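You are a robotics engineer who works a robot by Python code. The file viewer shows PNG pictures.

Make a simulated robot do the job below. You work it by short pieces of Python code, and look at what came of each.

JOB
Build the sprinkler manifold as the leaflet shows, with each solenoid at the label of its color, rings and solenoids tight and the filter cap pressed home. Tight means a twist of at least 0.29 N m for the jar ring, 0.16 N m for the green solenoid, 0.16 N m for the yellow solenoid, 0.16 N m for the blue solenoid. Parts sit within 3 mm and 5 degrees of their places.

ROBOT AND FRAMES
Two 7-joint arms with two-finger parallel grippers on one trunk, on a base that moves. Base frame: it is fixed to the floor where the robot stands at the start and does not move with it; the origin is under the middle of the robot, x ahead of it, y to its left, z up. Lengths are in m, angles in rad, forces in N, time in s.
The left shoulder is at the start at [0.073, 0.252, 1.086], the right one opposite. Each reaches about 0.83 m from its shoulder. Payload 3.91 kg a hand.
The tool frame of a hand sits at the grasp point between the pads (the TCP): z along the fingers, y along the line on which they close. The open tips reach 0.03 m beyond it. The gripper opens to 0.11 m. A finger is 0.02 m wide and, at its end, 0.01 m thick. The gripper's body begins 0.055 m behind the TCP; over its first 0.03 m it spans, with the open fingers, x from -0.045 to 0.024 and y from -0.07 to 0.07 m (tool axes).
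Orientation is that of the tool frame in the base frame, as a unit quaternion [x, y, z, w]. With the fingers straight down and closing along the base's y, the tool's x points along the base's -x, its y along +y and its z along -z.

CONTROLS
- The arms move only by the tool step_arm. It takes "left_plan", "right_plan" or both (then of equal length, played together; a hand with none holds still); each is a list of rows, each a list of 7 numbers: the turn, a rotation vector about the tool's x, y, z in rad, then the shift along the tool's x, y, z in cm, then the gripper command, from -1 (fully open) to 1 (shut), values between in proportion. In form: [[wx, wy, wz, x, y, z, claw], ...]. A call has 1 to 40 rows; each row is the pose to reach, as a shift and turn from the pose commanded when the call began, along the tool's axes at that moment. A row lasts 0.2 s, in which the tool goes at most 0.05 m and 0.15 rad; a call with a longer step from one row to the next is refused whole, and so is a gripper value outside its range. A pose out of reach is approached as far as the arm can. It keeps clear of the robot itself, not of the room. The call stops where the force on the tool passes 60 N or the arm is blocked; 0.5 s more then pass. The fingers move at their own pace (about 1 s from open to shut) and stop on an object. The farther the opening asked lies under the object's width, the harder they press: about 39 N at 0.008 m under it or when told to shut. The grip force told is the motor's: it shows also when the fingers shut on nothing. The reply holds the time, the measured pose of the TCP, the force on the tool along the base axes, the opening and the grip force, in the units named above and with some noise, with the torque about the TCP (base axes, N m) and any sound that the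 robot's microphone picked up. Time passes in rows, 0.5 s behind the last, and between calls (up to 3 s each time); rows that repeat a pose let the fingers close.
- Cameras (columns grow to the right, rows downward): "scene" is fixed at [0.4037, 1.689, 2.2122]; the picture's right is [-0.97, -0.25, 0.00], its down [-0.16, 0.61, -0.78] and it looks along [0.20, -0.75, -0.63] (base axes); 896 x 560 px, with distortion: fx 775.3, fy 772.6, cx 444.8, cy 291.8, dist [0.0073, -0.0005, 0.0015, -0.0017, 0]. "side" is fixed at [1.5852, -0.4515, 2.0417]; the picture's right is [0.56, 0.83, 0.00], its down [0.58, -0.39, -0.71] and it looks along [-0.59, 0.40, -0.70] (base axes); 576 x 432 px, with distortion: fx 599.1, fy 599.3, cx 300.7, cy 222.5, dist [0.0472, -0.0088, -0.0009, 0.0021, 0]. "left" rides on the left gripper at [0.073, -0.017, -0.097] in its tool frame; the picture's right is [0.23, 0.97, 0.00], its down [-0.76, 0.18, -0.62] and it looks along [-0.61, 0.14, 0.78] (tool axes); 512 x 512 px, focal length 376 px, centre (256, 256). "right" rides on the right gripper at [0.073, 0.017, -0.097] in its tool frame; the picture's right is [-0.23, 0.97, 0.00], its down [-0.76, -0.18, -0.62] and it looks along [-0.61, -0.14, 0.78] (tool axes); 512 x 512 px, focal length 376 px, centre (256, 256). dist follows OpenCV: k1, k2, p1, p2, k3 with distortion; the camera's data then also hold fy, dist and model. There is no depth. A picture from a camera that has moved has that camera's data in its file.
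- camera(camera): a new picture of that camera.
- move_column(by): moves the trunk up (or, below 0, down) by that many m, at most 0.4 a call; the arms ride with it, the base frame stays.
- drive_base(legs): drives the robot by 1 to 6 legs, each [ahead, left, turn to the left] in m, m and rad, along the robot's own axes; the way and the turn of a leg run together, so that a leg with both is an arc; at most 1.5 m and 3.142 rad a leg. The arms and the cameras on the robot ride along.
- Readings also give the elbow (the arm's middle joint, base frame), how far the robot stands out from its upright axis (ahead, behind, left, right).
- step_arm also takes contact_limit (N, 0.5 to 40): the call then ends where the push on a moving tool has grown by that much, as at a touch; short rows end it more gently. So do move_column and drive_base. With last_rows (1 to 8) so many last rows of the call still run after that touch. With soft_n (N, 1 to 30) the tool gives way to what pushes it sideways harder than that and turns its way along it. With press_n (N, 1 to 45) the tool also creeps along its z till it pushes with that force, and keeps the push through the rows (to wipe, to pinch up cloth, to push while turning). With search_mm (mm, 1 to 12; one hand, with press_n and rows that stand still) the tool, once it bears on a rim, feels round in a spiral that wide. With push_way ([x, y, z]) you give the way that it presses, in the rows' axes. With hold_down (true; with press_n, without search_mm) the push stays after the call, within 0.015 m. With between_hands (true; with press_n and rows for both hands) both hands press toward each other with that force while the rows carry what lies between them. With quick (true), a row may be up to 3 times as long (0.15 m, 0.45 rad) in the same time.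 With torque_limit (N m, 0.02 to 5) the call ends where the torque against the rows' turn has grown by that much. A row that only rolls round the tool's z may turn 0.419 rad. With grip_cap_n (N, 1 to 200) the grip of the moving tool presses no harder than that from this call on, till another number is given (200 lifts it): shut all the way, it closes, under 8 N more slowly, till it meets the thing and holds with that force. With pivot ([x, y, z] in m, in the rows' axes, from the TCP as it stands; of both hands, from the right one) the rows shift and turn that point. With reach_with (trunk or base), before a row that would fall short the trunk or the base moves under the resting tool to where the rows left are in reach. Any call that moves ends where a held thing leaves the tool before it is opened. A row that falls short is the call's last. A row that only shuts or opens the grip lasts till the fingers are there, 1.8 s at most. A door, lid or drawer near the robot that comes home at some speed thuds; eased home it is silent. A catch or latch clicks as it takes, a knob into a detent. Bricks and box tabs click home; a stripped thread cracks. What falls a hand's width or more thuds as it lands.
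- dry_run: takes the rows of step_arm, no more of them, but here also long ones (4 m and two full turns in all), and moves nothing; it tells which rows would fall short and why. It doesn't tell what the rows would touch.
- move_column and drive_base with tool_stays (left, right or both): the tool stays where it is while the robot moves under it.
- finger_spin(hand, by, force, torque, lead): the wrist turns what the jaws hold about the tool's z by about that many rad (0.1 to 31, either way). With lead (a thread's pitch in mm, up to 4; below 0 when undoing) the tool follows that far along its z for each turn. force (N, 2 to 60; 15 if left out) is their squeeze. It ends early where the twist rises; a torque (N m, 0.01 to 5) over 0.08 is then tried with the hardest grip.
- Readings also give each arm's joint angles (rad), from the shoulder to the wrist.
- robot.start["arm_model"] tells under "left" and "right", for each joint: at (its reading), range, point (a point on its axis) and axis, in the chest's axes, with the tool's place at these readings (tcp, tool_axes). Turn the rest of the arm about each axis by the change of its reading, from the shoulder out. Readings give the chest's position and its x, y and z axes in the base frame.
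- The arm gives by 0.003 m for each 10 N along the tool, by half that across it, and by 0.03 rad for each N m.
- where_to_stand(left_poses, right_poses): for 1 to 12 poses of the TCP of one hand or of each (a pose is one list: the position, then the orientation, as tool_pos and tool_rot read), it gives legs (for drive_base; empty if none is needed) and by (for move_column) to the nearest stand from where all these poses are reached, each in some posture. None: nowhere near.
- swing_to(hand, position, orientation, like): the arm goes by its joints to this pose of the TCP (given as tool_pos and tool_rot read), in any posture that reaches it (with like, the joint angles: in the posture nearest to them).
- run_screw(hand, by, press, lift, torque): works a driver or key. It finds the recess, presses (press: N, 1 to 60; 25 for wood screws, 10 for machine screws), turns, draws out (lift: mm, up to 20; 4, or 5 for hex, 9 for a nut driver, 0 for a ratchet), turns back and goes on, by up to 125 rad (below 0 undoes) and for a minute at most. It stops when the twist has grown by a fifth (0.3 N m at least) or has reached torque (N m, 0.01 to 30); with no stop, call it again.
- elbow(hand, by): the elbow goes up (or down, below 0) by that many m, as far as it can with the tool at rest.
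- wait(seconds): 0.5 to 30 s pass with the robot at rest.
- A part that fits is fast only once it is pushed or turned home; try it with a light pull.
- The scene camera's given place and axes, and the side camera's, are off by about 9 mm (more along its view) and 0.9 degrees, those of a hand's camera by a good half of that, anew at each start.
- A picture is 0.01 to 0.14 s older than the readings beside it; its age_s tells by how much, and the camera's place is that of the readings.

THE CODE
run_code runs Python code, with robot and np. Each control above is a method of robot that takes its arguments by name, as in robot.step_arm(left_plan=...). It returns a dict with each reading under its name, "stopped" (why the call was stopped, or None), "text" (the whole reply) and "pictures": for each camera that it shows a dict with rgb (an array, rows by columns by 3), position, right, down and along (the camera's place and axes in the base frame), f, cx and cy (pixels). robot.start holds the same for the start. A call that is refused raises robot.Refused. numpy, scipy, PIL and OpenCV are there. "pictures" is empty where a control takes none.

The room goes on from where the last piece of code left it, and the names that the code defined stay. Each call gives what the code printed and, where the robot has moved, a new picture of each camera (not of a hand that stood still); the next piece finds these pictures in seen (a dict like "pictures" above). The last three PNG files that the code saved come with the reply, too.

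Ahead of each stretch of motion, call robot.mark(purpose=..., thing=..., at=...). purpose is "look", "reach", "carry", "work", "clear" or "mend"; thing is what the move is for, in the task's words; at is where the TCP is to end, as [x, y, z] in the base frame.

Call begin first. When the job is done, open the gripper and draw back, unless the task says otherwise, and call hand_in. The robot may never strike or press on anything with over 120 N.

Request:
begin()

```text
The code runs in /workdir/runs/start0.
t: 0.0
left_tool_pos: [0.4803, 0.3556, 1.102]
left_tool_rot: [0.0, 1.0, 0.0, 0.0]
left_ft_force: [-0.1, -0.4, -0.4]
left_torque: [0.03, -0.01, 0.03]
left_grip_width: 0.1097
left_gripper_force: 0.0
left_joint angles: [-0.009, 2.244, 0.778, 1.698, 2.143, -1.604, 0.564]
left_elbow: [0.2063, 0.5001, 1.2663]
right_tool_pos: [0.423, -0.0897, 1.0777]
right_tool_rot: [0.001, 1.0, 0.0, 0.0]
right_ft_force: [0.2, 0.8, -0.3]
right_torque: [0.0, -0.01, 0.01]
right_grip_width: 0.1101
right_gripper_force: 0.1
right_joint angles: [2.244, 0.438, -1.161, 1.881, -1.29, 1.97, -1.614]
right_elbow: [0.3827, -0.368, 1.1411]
trunk travel left (down, up): [-0.35, 0.164]
robot x, y, heading: [-0.002, -0.0005, -0.002]
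stands out: [0.531, 0.306, 0.579, 0.438]
chest position: [0.0547, -0.001, 1.0956]
chest axes: [[0.8595, 0.0, -0.5112], [0.0, 1.0, 0.0], [0.5112, 0.0, 0.8595]]
at 0 s; pictures: scene, right, left, side
```

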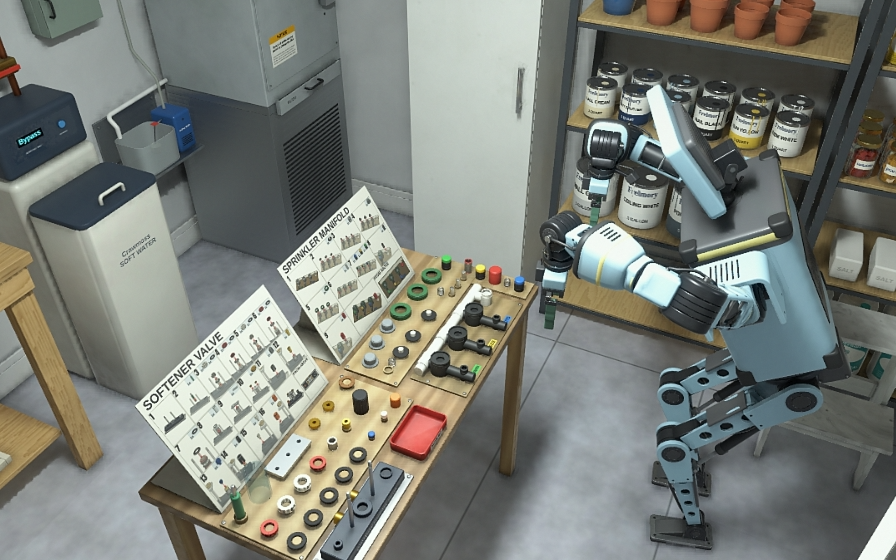

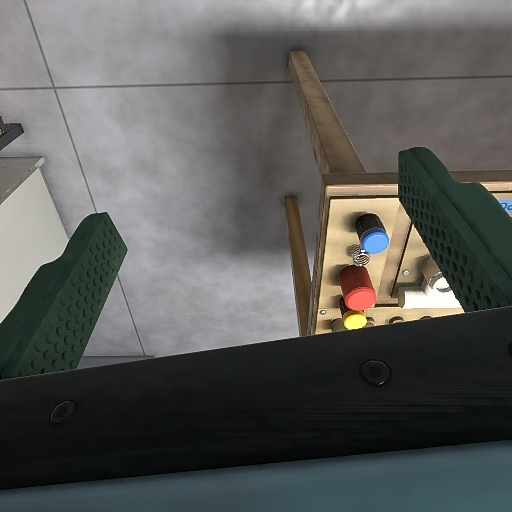

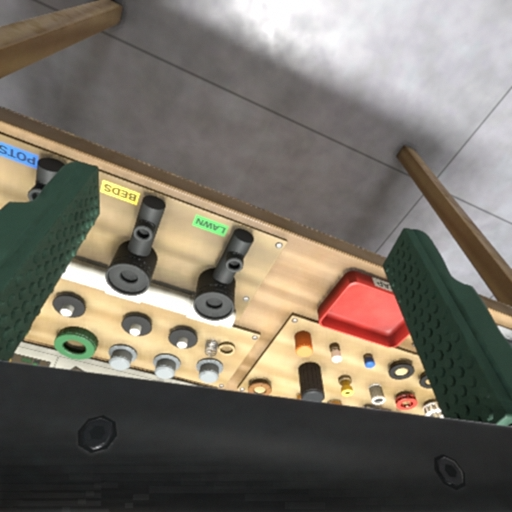

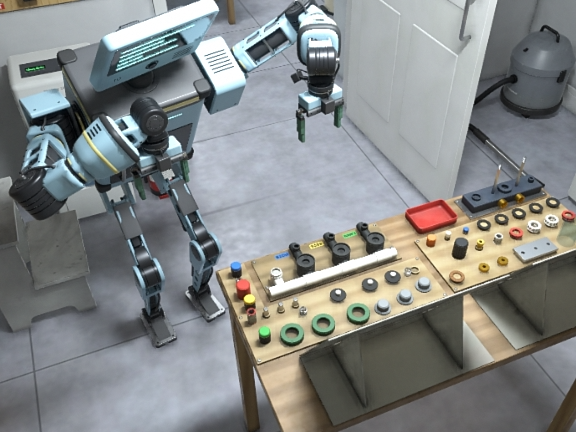

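```python
from PIL import Image
import cv2, json
S=robot.start
print(S.keys())
for k,v in S['pictures'].items():
    print(k,{a:(b if a!='rgb' else b.shape) for a,b in v.items()})
print(S['arm_model'])
print(S['text'])
def crop(img,x0,y0,x1,y1,s,name):
    im=Image.fromarray(img[y0:y1,x0:x1]).resize((int((x1-x0)*s),int((y1-y0)*s)),Image.LANCZOS); im.save(name); return im
P=S['pictures']
crop(P['scene']['rgb'],265,175,425,370,6,'a.png')
crop(P['scene']['rgb'],335,240,545,410,6,'b.png')
crop(P['side']['rgb'],210,210,460,370,5,'c.png')
```

```text
dict_keys(['stopped', 'text', 't', 'left_tool_pos', 'left_tool_rot', 'left_ft_force', 'left_torque', 'left_grip_width', 'left_gripper_force', 'left_joint angles', 'left_elbow', 'right_tool_pos', 'right_tool_rot', 'right_ft_force', 'right_torque', 'right_grip_width', 'right_gripper_force', 'right_joint angles', 'right_elbow', 'trunk travel left (down, up)', 'robot x, y, heading', 'stands out', 'chest position', 'chest axes', 'pictures', 'arm_model'])
scene {'position': array([0.4037, 1.689 , 2.2122]), 'right': array([-0.9679, -0.2513,  0.    ]), 'down': array([-0.1581,  0.6087, -0.7775]), 'along': array([ 0.1954, -0.7525, -0.6289]), 'f': 775.3, 'cx': 444.8, 'cy': 291.8, 'fy': 772.6, 'dist': array([ 0.0073, -0.0005,  0.0015, -0.0017,  0.    ]), 'model': 'radial', 'age_s': 0.074, 'rgb': (560, 896, 3)}
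right {'position': array([ 0.35  , -0.0732,  1.1746]), 'right': array([2.286e-01, 9.735e-01, 3.000e-04]), 'down': array([ 0.7619, -0.1791,  0.6225]), 'along': array([ 0.606 , -0.142 , -0.7827]), 'f': 375.9, 'cx': 256.0, 'cy': 256.0, 'age_s': 0.095, 'rgb': (512, 512, 3)}
left {'position': array([0.4076, 0.3404, 1.2003]), 'right': array([-0.2275,  0.9737, -0.    ]), 'down': array([0.7618, 0.1781, 0.6228]), 'along': array([ 0.6065,  0.1416, -0.7824]), 'f': 375.9, 'cx': 256.0, 'cy': 256.0, 'age_s': 0.089, 'rgb': (512, 512, 3)}
side {'position': array([ 1.5852, -0.4515,  2.0417]), 'right': array([0.5585, 0.8295, 0.    ]), 'down': array([ 0.5811, -0.3913, -0.7135]), 'along': array([-0.5919,  0.3985, -0.7006]), 'f': 599.1, 'cx': 300.7, 'cy': 222.5, 'fy': 599.3, 'dist': array([ 0.0472, -0.0088, -0.0009,  0.0021,  0.    ]), 'model': 'radial', 'age_s': 0.079, 'rgb': (432, 576, 3)}
{'left': {'at': [-0.00785, 2.24397, 0.77894, 1.69855, 2.14361, -1.60326, 0.56374], 'range': [[-1.15192, 2.96706], [-0.40143, 2.56563], [-2.56563, 2.56563], [0.03491, 2.51327], [-2.86234, 2.86234], [-2.00713, 2.00713], [-3.00197, 3.00197]], 'point': [[0.02, 0.182, 0.0], [0.02, 0.252, 0.0], [0.0205, 0.3301, 0.0622], [0.0431, 0.4991, 0.2238], [0.1158, 0.4682, 0.2896], [0.264, 0.3566, 0.3857], [0.2921, 0.3566, 0.3384]], 'axis': [[0.0, -1.0, 0.0], [1.0, 0.0, -0.0079], [-0.0049, -0.7819, -0.6234], [0.6981, 0.4437, -0.562], [-0.7095, 0.534, -0.4598], [-0.4592, -0.8453, -0.2732], [-0.5112, 0.0, 0.8594]], 'slides': [False, False, False, False, False, False, False], 'tcp': [0.3611, 0.3566, 0.2224], 'tool_axes': [[-0.8594, 0.0, -0.5112], [0.0, 1.0, 0.0], [0.5112, 0.0, -0.8594]]}, 'right': {'at': [2.24484, 0.43878, -1.16047, 1.88199, -1.28927, 1.96978, -1.61373], 'range': [[-1.15192, 2.96706], [-0.40143, 2.56563], [-2.56563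, 2.56563], [0.03491, 2.51327], [-2.86234, 2.86234], [-2.00713, 2.00713], [-3.00197, 3.00197]], 'point': [[0.02, -0.182, 0.0], [0.02, -0.252, 0.0], [0.0906, -0.2944, 0.0564], [0.2571, -0.3685, 0.2047], [0.2617, -0.2825, 0.2608], [0.2274, -0.0903, 0.335], [0.2555, -0.0902, 0.2877]], 'axis': [[0.0, -1.0, 0.0], [0.6241, 0.0, -0.7813], [0.7073, -0.4248, 0.565], [-0.7047, -0.3612, 0.6107], [-0.1638, 0.9203, 0.3552], [-0.8589, 0.044, -0.5102], [0.5107, 0.0007, -0.8598]], 'slides': [False, False, False, False, False, False, False], 'tcp': [0.3245, -0.0901, 0.1717], 'tool_axes': [[-0.8598, 0.0012, -0.5107], [0.0006, 1.0, 0.0012], [0.5107, 0.0007, -0.8598]]}}
t: 0.0
left_tool_pos: [0.4803, 0.3556, 1.102]
left_tool_rot: [0.0, 1.0, 0.0, 0.0]
left_ft_force: [-0.1, -0.4, -0.4]
left_torque: [0.03, -0.01, 0.03]
left_grip_width: 0.1097
left_gripper_force: 0.0
left_joint angles: [-0.009, 2.244, 0.778, 1.698, 2.143, -1.604, 0.564]
left_elbow: [0.2063, 0.5001, 1.2663]
right_tool_pos: [0.423, -0.0897, 1.0777]
right_tool_rot: [0.001, 1.0, 0.0, 0.0]
right_ft_force: [0.2, 0.8, -0.3]
right_torque: [0.0, -0.01, 0.01]
right_grip_width: 0.1101
right_gripper_force: 0.1
right_joint angles: [2.244, 0.438, -1.161, 1.881, -1.29, 1.97, -1.614]
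right_elbow: [0.3827, -0.368, 1.1411]
trunk travel left (down, up): [-0.35, 0.164]
robot x, y, heading: [-0.002, -0.0005, -0.002]
stands out: [0.531, 0.306, 0.579, 0.438]
chest position: [0.0547, -0.001, 1.0956]
chest axes: [[0.8595, 0.0, -0.5112], [0.0, 1.0, 0.0], [0.5112, 0.0, 0.8595]]
at 0 s; pictures: a.png, b.png, c.png
```

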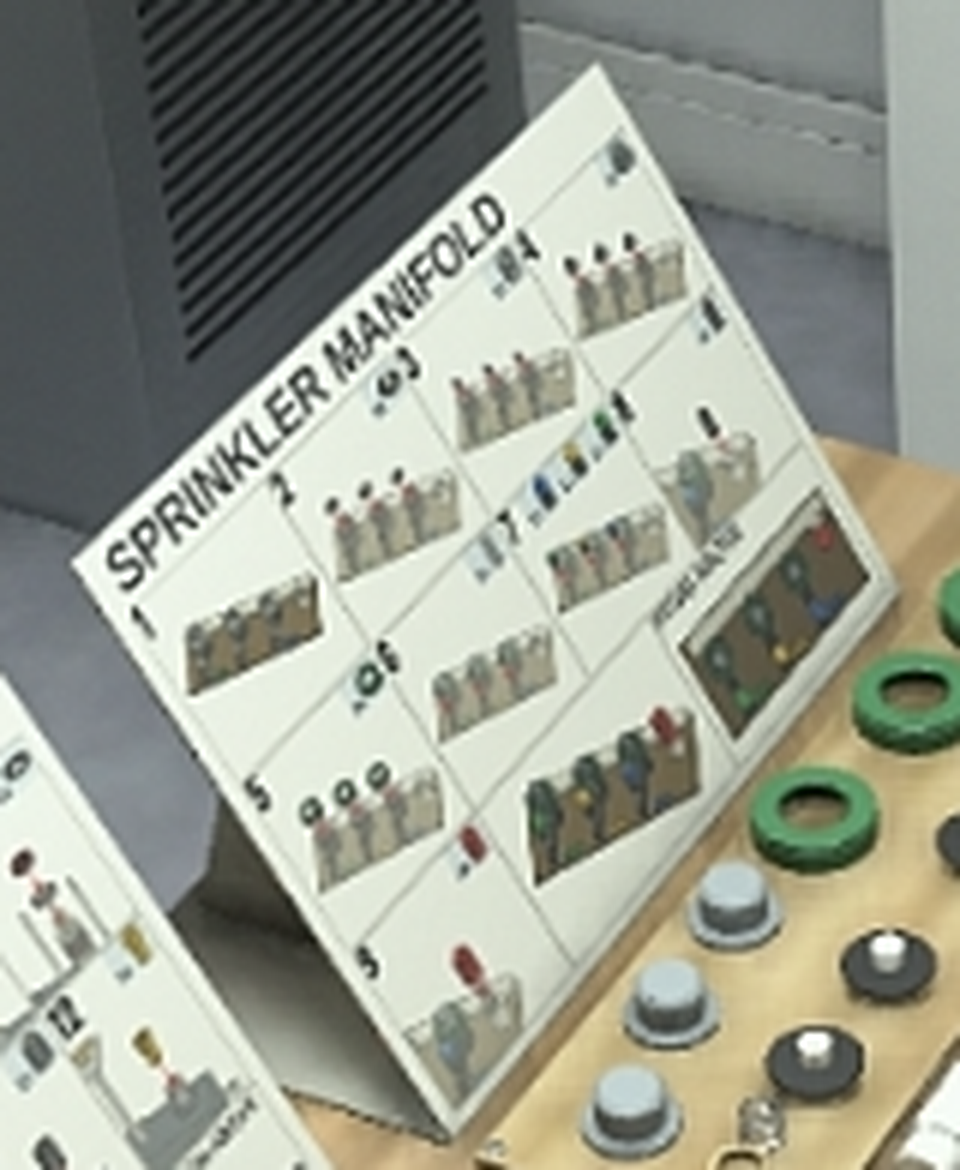

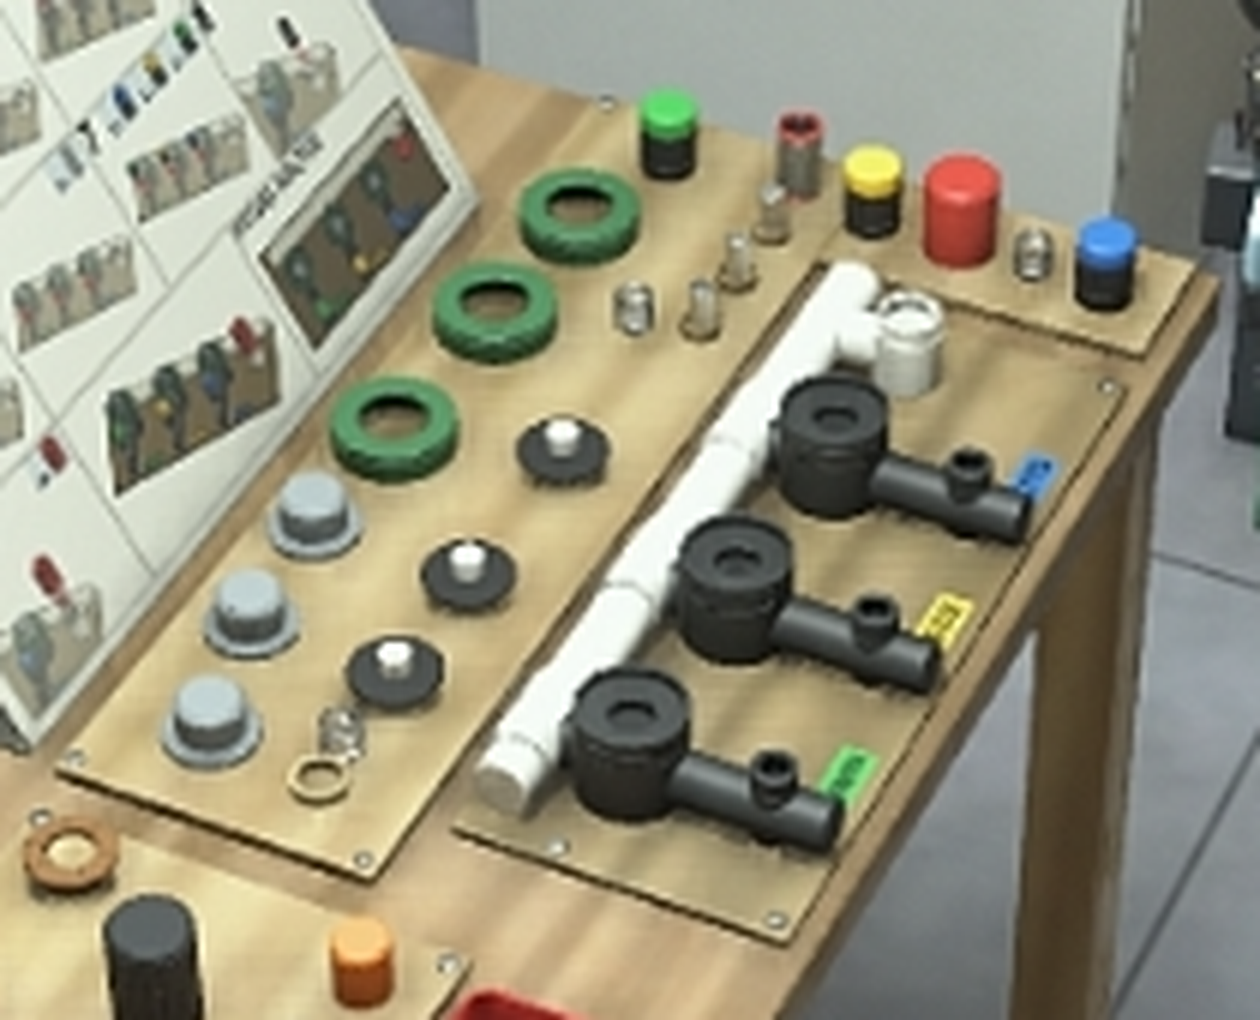

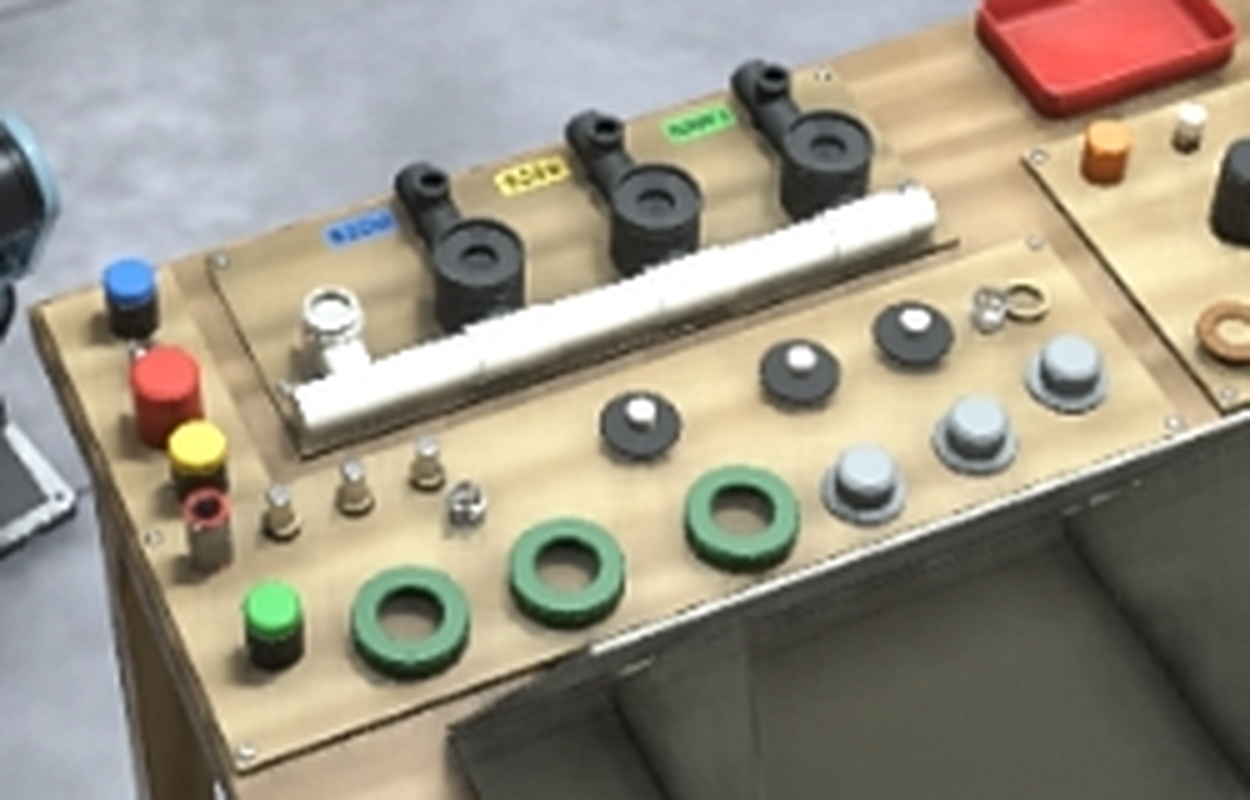

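```python
from scipy.spatial.transform import Rotation as Rot
def ray(c,u,v):
    fy=c.get('fy',c['f'])
    if 'dist' in c:
        K=np.array([[c['f'],0,c['cx']],[0,fy,c['cy']],[0,0,1]])
        x,y=cv2.undistortPoints(np.array([[[u,v]]],float),K,np.array(c['dist'],float))[0,0]
    else: x=(u-c['cx'])/c['f']; y=(v-c['cy'])/fy
    d=x*np.array(c['right'])+y*np.array(c['down'])+np.array(c['along'])
    return np.array(c['position']),d/np.linalg.norm(d)
def proj(c,p):
    p=np.atleast_2d(p)-c['position']
    q=np.stack([p@c['right'],p@c['down'],p@c['along']],1)
    x=q[:,0]/q[:,2];y=q[:,1]/q[:,2]
    if 'dist' in c:
        k1,k2,p1,p2,k3=c['dist'];r2=x*x+y*y;g=1+k1*r2+k2*r2*r2+k3*r2**3
        x,y=x*g+2*p1*x*y+p2*(r2+2*x*x),y*g+p1*(r2+2*y*y)+2*p2*x*y
    return np.squeeze(np.stack([c['f']*x+c['cx'],c.get('fy',c['f'])*y+c['cy']],1))
def tri(obs):
    A=np.zeros((3,3));b=np.zeros(3);R=[]
    for c,u,v in obs:
        o,d=ray(c,u,v);M=np.eye(3)-np.outer(d,d);A+=M;b+=M@o;R.append((o,M))
    p=np.linalg.solve(A,b)
    return p,[round(float(np.linalg.norm(M@(p-o))),4) for o,M in R]
def onz(c,u,v,z):
    o,d=ray(c,u,v);return o+d*(z-o[2])/d[2]
def avg(cam,n=8):
    L=[robot.camera(camera=cam)['pictures'][cam] for i in range(n)]
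    c=dict(L[-1]);c['rgb']=np.mean([l['rgb'].astype(float) for l in L],0).round().astype(np.uint8)
    for k in ['position','right','down','along']: c[k]=np.mean([l[k] for l in L],0)
    return c
SC=avg('scene',12);SD=avg('side',12);L0=avg('left',6);R0=avg('right',6)
np.set_printoptions(precision=4,suppress=True)
b=lambda x,y:(335+x/6-0.5,240+y/6-0.5)
c_=lambda x,y:(210+x/5-0.5,210+y/5-0.5)
pts={'blue':((1107,240),(129,277)),'red':((962,178),(165,370)),'yellow':((873,162),(198,441)),'green':((668,107),(273,602)),'screen':((800,125),(207,508)),
'ring1':((580,203),(410,612)),'ring2':((495,298),(567,562)),'ring3':((394,415),(742,508)),
'v_pots':((833,412),(478,255)),'v_beds':((735,555),(655,198)),'v_lawn':((630,707),(826,143)),
's_pots':((968,462),(432,180)),'s_beds':((876,607),(603,127)),'s_lawn':((774,764),(771,76)),
'd1':((563,430),(641,407)),'d2':((468,554),(800,355)),'d3':((394,651),(914,317)),
'b1':((313,495),(866,467)),'b2':((250,590),(976,417)),'b3':((211,697),(1070,355)),
'filt':((910,312),(331,303)),'screw1':((1107,386),(222,260)),'screw2':((776,920),(823,75)),'screw3':((363,860),(1035,242)),'screw4':((76,760),(1174,423)),'screw5':((606,103),(246,751)),'brass':((319,776),(1024,300)),
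'p1':((771,190),(279,493)),'p2':((737,240),(352,468)),'p3':((702,287),(427,446))}
for k,(p,q) in pts.items(): print(k,tri([(SC,*b(*p)),(SD,*c_(*q))]))
# rectify leaflet
src=np.float32([[265+72/6,175+567/6],[265+597/6,175+63/6],[265+900/6,175+590/6],[265+452/6,175+1140/6]])-0.5
W,H=1500,1100
M=cv2.getPerspectiveTransform(src,np.float32([[0,0],[W,0],[W,H],[0,H]]))
Image.fromarray(cv2.warpPerspective(SC['rgb'],M,(W,H),flags=cv2.INTER_LANCZOS4)).save('a.png')
crop(L0['rgb'],0,140,320,400,4,'b.png')
crop(R0['rgb'],300,170,512,345,5,'c.png')
```

```text
blue (array([ 0.6329, -0.0162,  0.8742]), [0.0012, 0.0012])
red (array([ 0.7055, -0.035 ,  0.8834]), [0.0003, 0.0003])
yellow (array([ 0.7501, -0.0425,  0.8789]), [0.0004, 0.0004])
green (array([ 0.8541, -0.0614,  0.8795]), [0.0012, 0.0012])
screen (array([ 0.7895, -0.0602,  0.881 ]), [0.0001, 0.0001])
ring1 (array([ 0.8822, -0.0034,  0.8587]), [0.0013, 0.0013])
ring2 (array([0.9008, 0.0757, 0.8584]), [0.002, 0.002])
ring3 (array([0.9216, 0.1664, 0.8569]), [0.0023, 0.0023])
v_pots (array([0.7265, 0.141 , 0.8785]), [0.0006, 0.0006])
v_beds (array([0.7455, 0.2425, 0.8774]), [0.0014, 0.0014])
v_lawn (array([0.7646, 0.3438, 0.8769]), [0.002, 0.002])
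s_pots (array([0.6633, 0.1535, 0.8728]), [0.0002, 0.0002])
s_beds (array([0.6818, 0.2539, 0.8714]), [0.0004, 0.0004])
s_lawn (array([0.7015, 0.3555, 0.8701]), [0.001, 0.001])
d1 (array([0.8446, 0.1612, 0.8599]), [0.0017, 0.0017])
d2 (array([0.8622, 0.25  , 0.8585]), [0.0023, 0.0023])
d3 (array([0.875 , 0.3159, 0.8576]), [0.0029, 0.0029])
b1 (array([0.9382, 0.2312, 0.8602]), [0.0029, 0.0029])
b2 (array([0.9449, 0.2972, 0.8603]), [0.0033, 0.0033])
b3 (array([0.94  , 0.3642, 0.8595]), [0.003, 0.003])
filt (array([0.7094, 0.0607, 0.8762]), [0.0, 0.0])
screw1 (array([0.6198, 0.045 , 0.8372]), [0.0015, 0.0015])
screw2 (array([0.6885, 0.4062, 0.8327]), [0.0004, 0.0004])
screw3 (array([0.8576, 0.4181, 0.8367]), [0.0027, 0.0027])
screw4 (array([0.991 , 0.3929, 0.8373]), [0.0032, 0.0032])
screw5 (array([ 0.8962, -0.1031,  0.8446]), [0.0015, 0.0015])
brass (array([0.8884, 0.3814, 0.8422]), [0.0024, 0.0024])
p1 (array([ 0.794 , -0.0223,  0.8692]), [0.0006, 0.0006])
p2 (array([0.8004, 0.0164, 0.8674]), [0.0012, 0.0012])
p3 (array([0.8084, 0.0546, 0.8666]), [0.0005, 0.0005])
at 0 s; pictures: a.png, b.png, c.png
```

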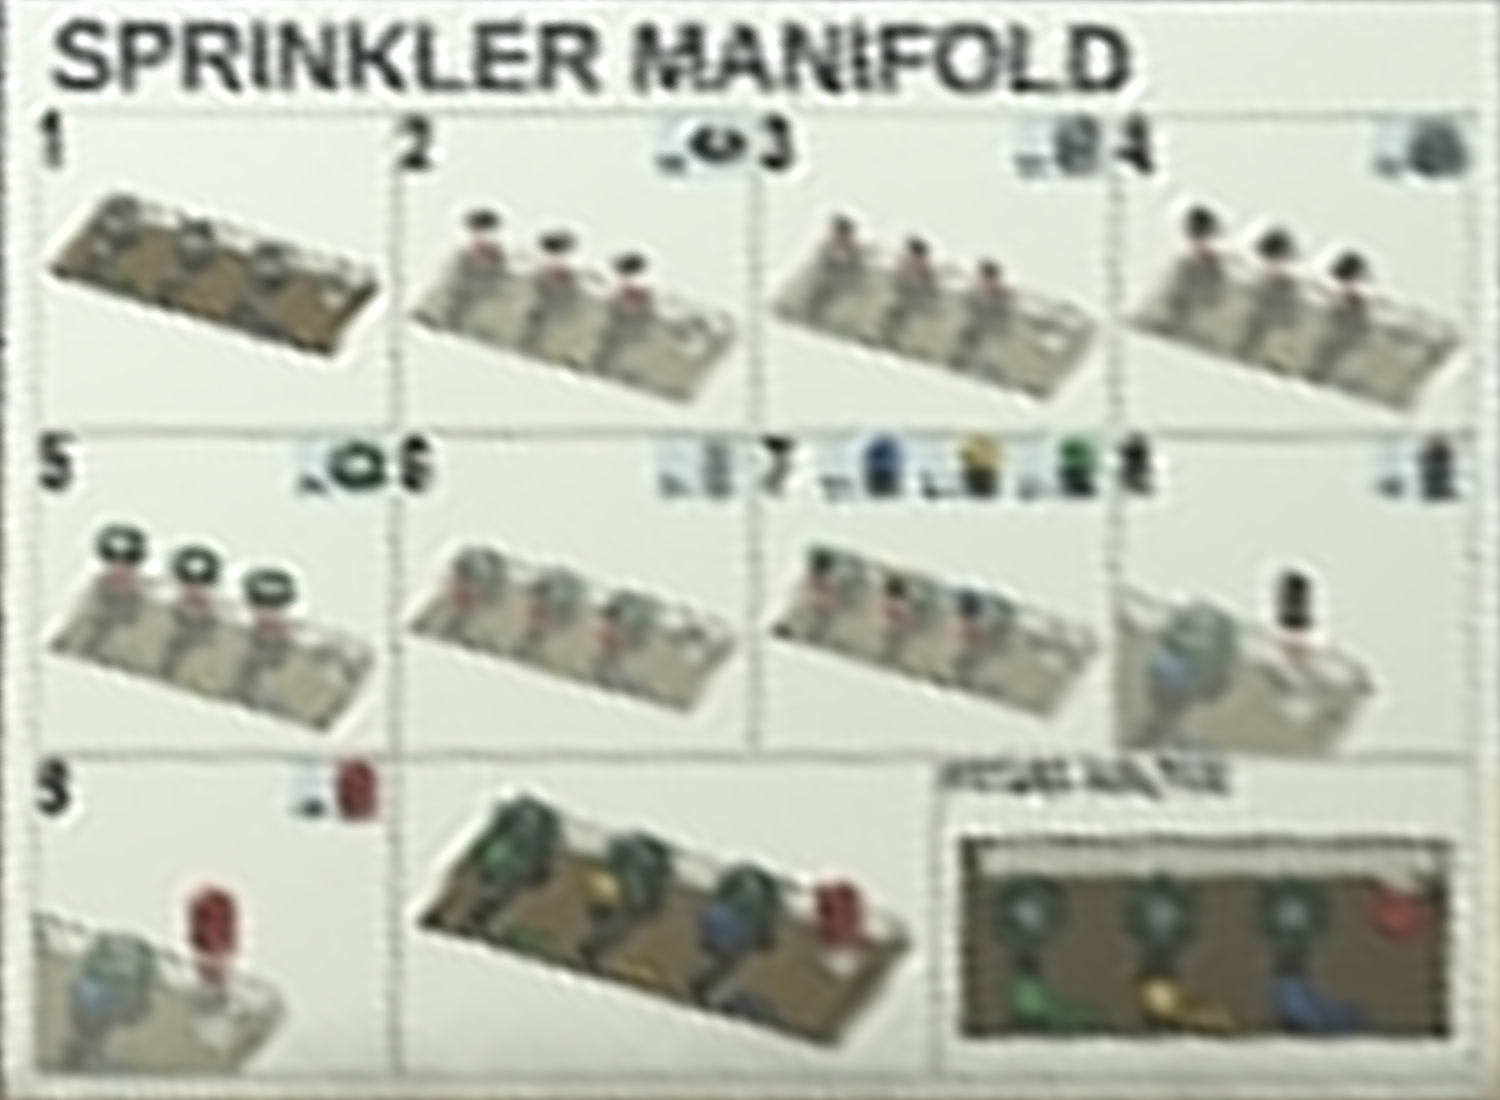

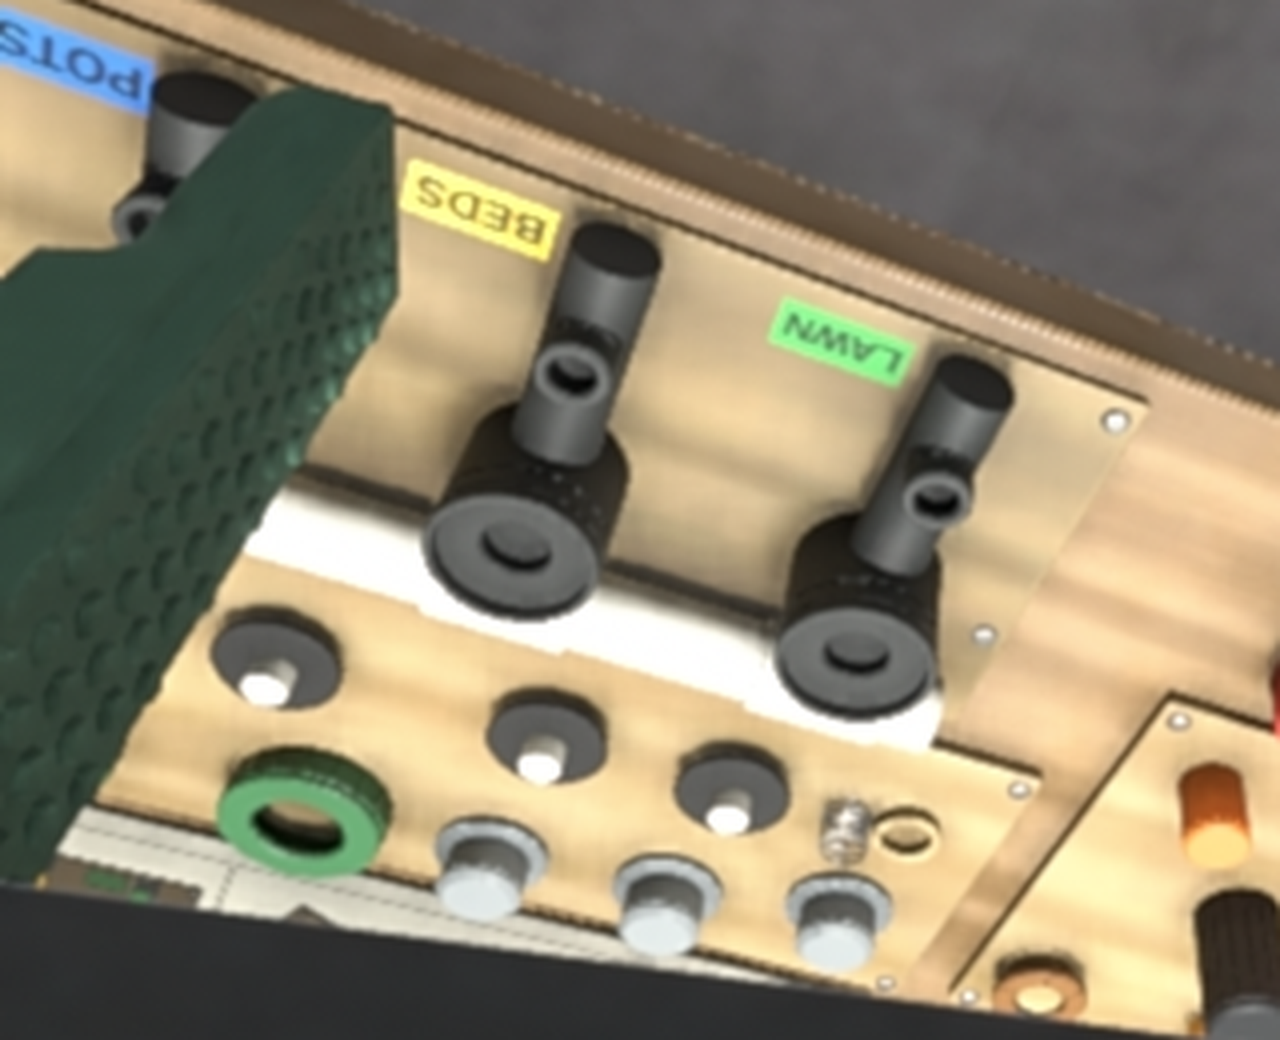

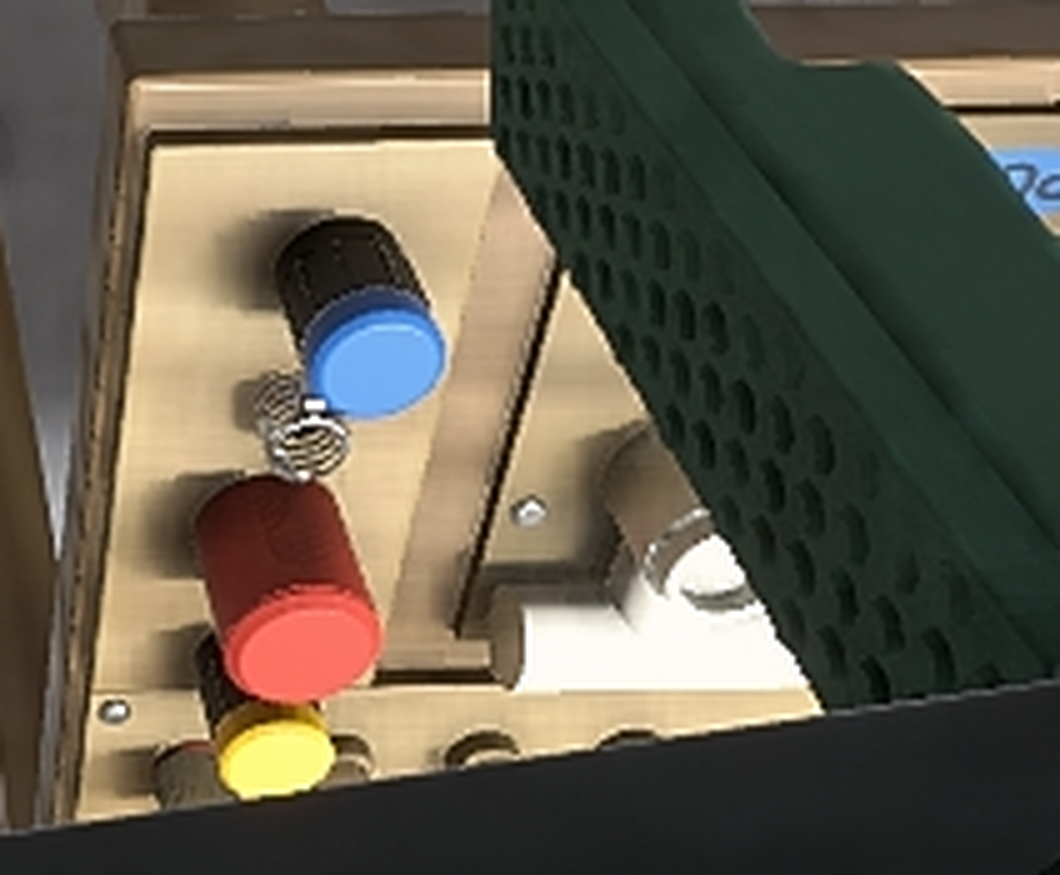

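```python
HD=np.radians(-10.6)
U=np.array([np.cos(HD),np.sin(HD),0]);V=np.array([-np.sin(HD),np.cos(HD),0])
def uv(p): return np.array([p@U,p@V,p[2]])
def xy(u,v,z): return u*U+v*V+np.array([0,0,z])
PT={k:tri([(SC,*b(*p)),(SD,*c_(*q))])[0] for k,(p,q) in pts.items()}
for k in PT: print(k,uv(PT[k]))
for k,p,q in [('spA',(341,718),(990,298)),('spB',(635,293),(467,495))]:
    PT[k]=tri([(SC,*b(*p)),(SD,*c_(*q))])[0];print(k,uv(PT[k]))
PT['spC']=onz(SC,*b(1033,240),0.862);print(uv(PT['spC']))
def rows_rel(p0,R0_,poses):
    out=[]
    for p,R,g in poses:
        out.append(list((R0_.inv()*R).as_rotvec())+list(R0_.inv().apply(np.array(p)-p0)*100)+[float(g)])
    return out
DOWN=Rot.from_quat([0,1,0,0])
def test(hand,u0,v0,names):
    p0=np.array(S[hand+'_tool_pos']);R0_=Rot.from_quat(S[hand+'_tool_rot'])
    poses=[]
    for n in names:
        q=uv(PT[n])-[u0,v0,0]
        poses+= [(q+[0,0,0.08],DOWN,0),(q+[0,0,0.01],DOWN,0)]
    r=robot.dry_run(**{hand+'_plan':rows_rel(p0,R0_,poses)})
    print(hand,u0,v0,r['text'][:700])
for u0,v0 in [(0.28,0.33),(0.32,0.36)]:
    test('right',u0,v0,['spC','v_pots','ring1','v_lawn','ring3','s_lawn','green','s_pots','blue','filt'])
    test('left',u0,v0,['d3','v_lawn','d1','v_pots','b3','b1','v_pots','ring3','s_lawn'])
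test('right',0.32,0.45,['d3','v_lawn','b3','spA','s_lawn','green','s_pots','blue','filt'])
```

```text
blue [0.6251 0.1005 0.8742]
red [0.6999 0.0953 0.8834]
yellow [0.7451 0.0962 0.8789]
green [0.8508 0.0968 0.8795]
screen [0.7871 0.0861 0.881 ]
ring1 [0.8678 0.159  0.8587]
ring2 [0.8715 0.2401 0.8584]
ring3 [0.8753 0.3331 0.8569]
v_pots [0.6882 0.2722 0.8785]
v_beds [0.6882 0.3755 0.8774]
v_lawn [0.6883 0.4786 0.8769]
s_pots [0.6237 0.2729 0.8728]
s_beds [0.6235 0.375  0.8714]
s_lawn [0.6241 0.4784 0.8701]
d1 [0.8005 0.3138 0.8599]
d2 [0.8015 0.4044 0.8585]
d3 [0.8019 0.4714 0.8576]
b1 [0.8797 0.3999 0.8602]
b2 [0.8741 0.466  0.8603]
b3 [0.857  0.5309 0.8595]
filt [0.6861 0.1901 0.8762]
screw1 [0.601  0.1583 0.8372]
screw2 [0.602  0.5259 0.8327]
screw3 [0.7661 0.5687 0.8367]
screw4 [0.9018 0.5685 0.8373]
screw5 [0.8998 0.0635 0.8446]
brass [0.8031 0.5383 0.8422]
p1 [0.7845 0.1241 0.8692]
p2 [0.7837 0.1634 0.8674]
p3 [0.7845 0.2024 0.8666]
spA [0.8043 0.5154 0.8553]
spB [0.8148 0.211  0.859 ]
[0.661  0.0991 0.862 ]
right 0.28 0.33 every row is in reach
left 0.28 0.33 left hand would fall short: row 1, 5, 6, 7, 8, 9, 11, 12, 13, 14, 15, 16, 17 (row 1: joint 2 at its end (1 is at the shoulder); short by 0.004 m and 0.0 rad; another posture of the arm reaches the last pose; with reach_with the robot looks for a place from which the rows are in reach)
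right 0.32 0.36 right hand would fall short: row 17, 18, 19 (row 17: joint 4 at its end (1 is at the shoulder); short by 0.124 m and 0.0 rad; another posture of the arm reaches the last pose; with reach_with the robot looks for a place from which the rows are in reach)
left 0.32 0.36 left hand would fall short: row 1, 2, 5, 6, 7, 8, 9, 11, 12, 13, 14, 15, 16, 17 (row 1: joint 2 at its end (1 is at the shoulder); short by 0.017 m and 0.0 rad; another posture of the arm reaches the last pose; with reach_with the robot looks for a place from which the rows are in reach)
right 0.32 0.45 right hand would fall short: row 13, 14, 15, 16, 17 (row 13: joint 4 at its end (1 is at the shoulder); short by 0.017 m and 0.0 rad; another posture of the arm reaches the last pose; with reach_with the robot looks for a place from which the rows are in reach)
at 0 s; pictures: scene, side
```

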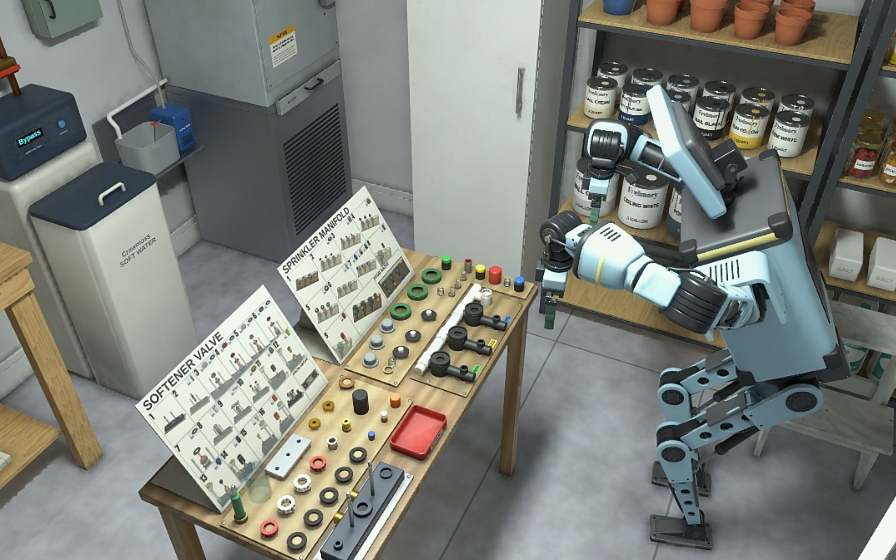

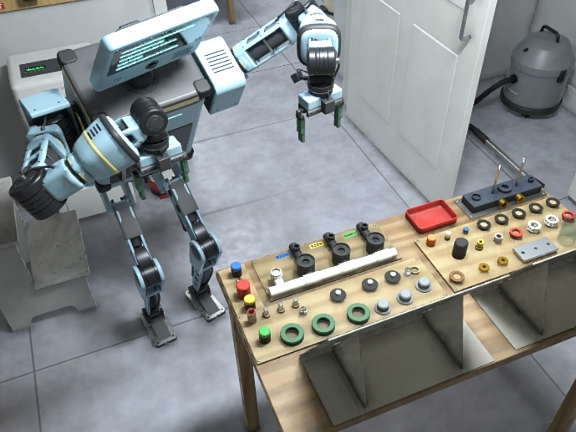

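```python
for u0,v0 in [(0.28,0.42),(0.28,0.47),(0.30,0.50),(0.26,0.47),(0.28,0.52),(0.30,0.55)]:
    test('right',u0,v0,['d3','v_lawn','b3','b1','spA','s_lawn','green','s_pots','blue','filt'])
    test('right',u0,v0,['d1','v_pots','spC','v_pots','ring1','v_pots','ring3','v_lawn','screen','filt'])
```

```text
right 0.28 0.42 right hand would fall short: row 5, 6 (row 5: the arm would meet the robot's body; short by 0.011 m and 0.0 rad; another posture of the arm reaches the last pose; with reach_with the robot looks for a place from which the rows are in reach)
right 0.28 0.42 every row is in reach
right 0.28 0.47 every row is in reach
right 0.28 0.47 every row is in reach
right 0.3 0.5 right hand would fall short: row 16, 17 (row 16: joint 4 at its end (1 is at the shoulder); short by 0.057 m and 0.0 rad; another posture of the arm reaches the last pose; with reach_with the robot looks for a place from which the rows are in reach)
right 0.3 0.5 every row is in reach
right 0.26 0.47 every row is in reach
right 0.26 0.47 every row is in reach
right 0.28 0.52 every row is in reach
right 0.28 0.52 every row is in reach
right 0.3 0.55 right hand would fall short: row 16 (row 16: joint 4 at its end (1 is at the shoulder); short by 0.057 m and 0.0 rad; another posture of the arm reaches the last pose; with reach_with the robot looks for a place from which the rows are in reach)
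right 0.3 0.55 every row is in reach
at 0 s; pictures: scene, side
```

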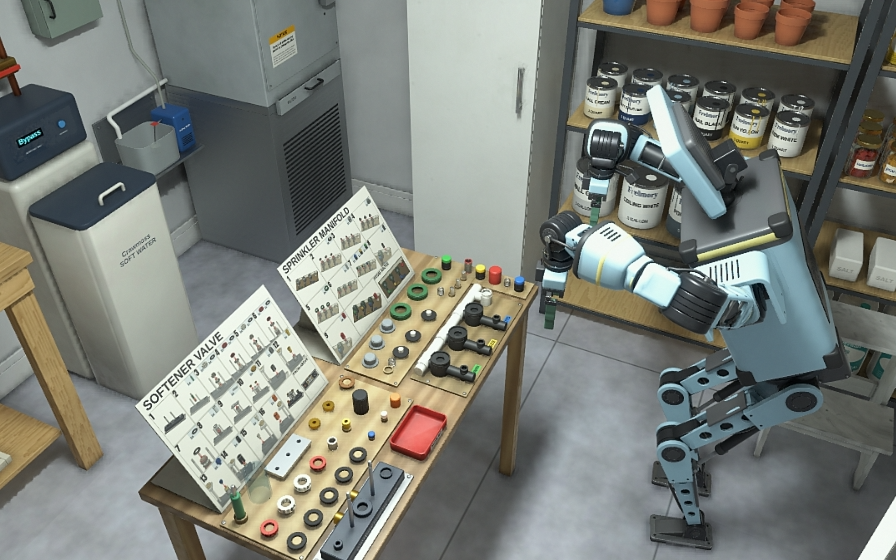

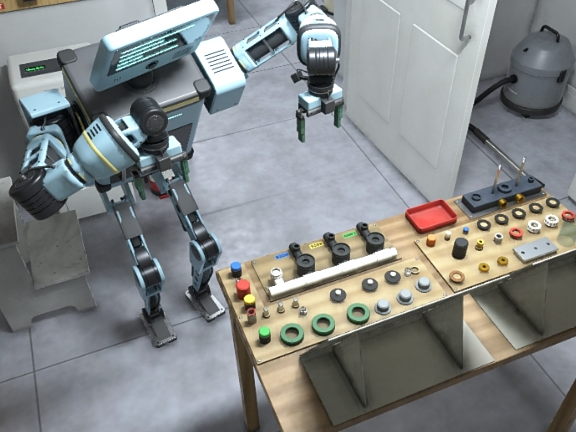

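```python
goal=xy(0.272,0.49,0)
x0,y0,h0=S['robot x, y, heading']
th=HD-h0
d=Rot.from_rotvec([0,0,-(h0+th/2)]).apply(goal-[x0,y0,0])/np.sinc(th/2/np.pi)
print(d,th)
robot.mark(purpose='reach',thing='sprinkler manifold parts on the bench',at=[float(x) for x in xy(0.272+0.425,0.49-0.089,1.078)])
r=robot.drive_base(legs=[[float(d[0]),float(d[1]),float(th)]])
print(r['text']);print(uv(np.array(r['robot x, y, heading'])),uv(np.array(r['right_tool_pos'])))
```

```text
[0.318  0.4644 0.    ] -0.18300490071139894
t: 4.4
left_tool_pos: [0.8879, 0.6969, 1.1017]
left_tool_rot: [0.087, 0.996, 0.0, 0.0]
left_ft_force: [1.4, 0.7, -0.4]
left_torque: [-0.05, 0.03, 0.02]
left_grip_width: 0.1097
left_gripper_force: 0.0
left_joint angles: [-0.009, 2.244, 0.778, 1.698, 2.143, -1.604, 0.564]
left_elbow: [0.6451, 0.8843, 1.2654]
right_tool_pos: [0.7561, 0.2672, 1.077]
right_tool_rot: [0.086, 0.996, -0.001, -0.001]
right_ft_force: [-0.4, 0.3, -0.5]
right_torque: [0.02, 0.01, 0.01]
right_grip_width: 0.1101
right_gripper_force: 0.1
right_joint angles: [2.244, 0.438, -1.161, 1.881, -1.29, 1.97, -1.614]
right_elbow: [0.6688, 0.0022, 1.1386]
trunk travel left (down, up): [-0.35, 0.164]
robot x, y, heading: [0.3549, 0.4289, -0.173]
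stands out: [0.532, 0.306, 0.58, 0.438]
chest position: [0.4102, 0.42, 1.0959]
chest axes: [[0.8465, -0.1474, -0.5115], [0.1713, 0.9852, -0.0004], [0.504, -0.0872, 0.8593]]
[ 0.2699  0.4869 -0.173 ] [0.694  0.4017 1.077 ]
at 4 s; pictures: scene, right, left, side
```

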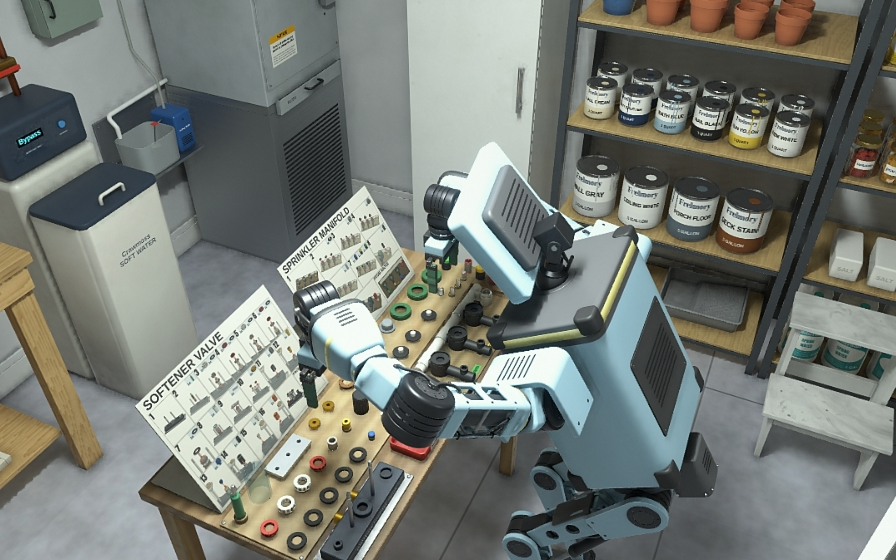

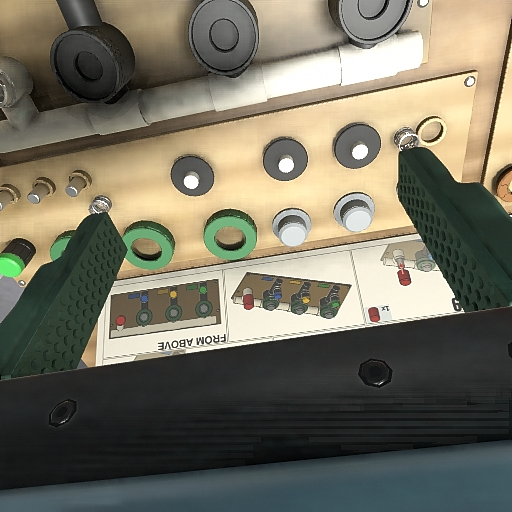

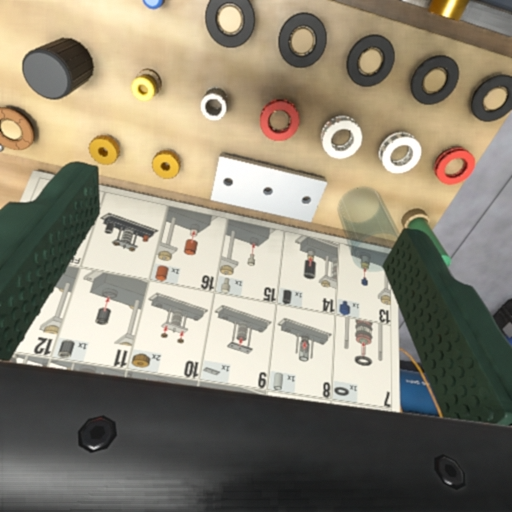

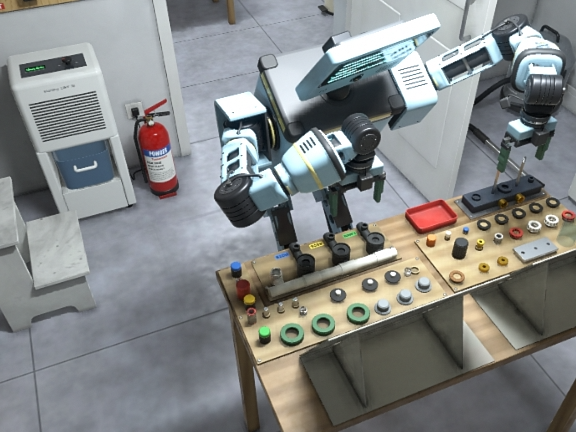

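```python
VIEWS={}
def shot(name,n=4,cam='right'):
    L=[robot.camera(camera=cam) for i in range(n)]
    ps=[l['pictures'][cam] for l in L]
    c=dict(ps[-1]);c['rgb']=np.mean([l['rgb'].astype(float) for l in ps],0).round().astype(np.uint8)
    for k in ['position','right','down','along']: c[k]=np.mean([l[k] for l in ps],0)
    c['keys']=list(L[-1].keys())
    if 'right_tool_pos' in L[-1]:
        c['tp']=np.mean([l['right_tool_pos'] for l in L],0);c['tq']=Rot.from_quat([l['right_tool_rot'] for l in L]).mean()
        c['w']=np.mean([l['right_grip_width'] for l in L])
    c['all']=ps
    VIEWS[name]=c;return c
c=shot('v1',6)
print(c['keys'])
for p in c['all']: print(p['position'],p['along'],p['right'])
print(R0.keys(),R0['position'])
Image.fromarray(c['rgb'][::-1,::-1]).resize((1536,1536),Image.LANCZOS).crop((0,400,1536,1536)).save('a.png')
```

```text
['stopped', 'text', 'taken', 'pictures']
[0.6875 0.297  1.1753] [ 0.5726 -0.2431 -0.7829] [0.3914 0.9202 0.0005]
[0.6875 0.297  1.1753] [ 0.5726 -0.2431 -0.7829] [0.3914 0.9202 0.0005]
[0.6875 0.297  1.1753] [ 0.5726 -0.2431 -0.7829] [0.3914 0.9202 0.0005]
[0.6875 0.297  1.1753] [ 0.5726 -0.2431 -0.7829] [0.3914 0.9202 0.0005]
[0.6875 0.297  1.1753] [ 0.5726 -0.2431 -0.7829] [0.3914 0.9202 0.0005]
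[0.6875 0.297  1.1753] [ 0.5726 -0.2431 -0.7829] [0.3914 0.9202 0.0005]
dict_keys(['position', 'right', 'down', 'along', 'f', 'cx', 'cy', 'age_s', 'rgb']) [ 0.35   -0.0732  1.1746]
at 4 s; pictures: a.png
```

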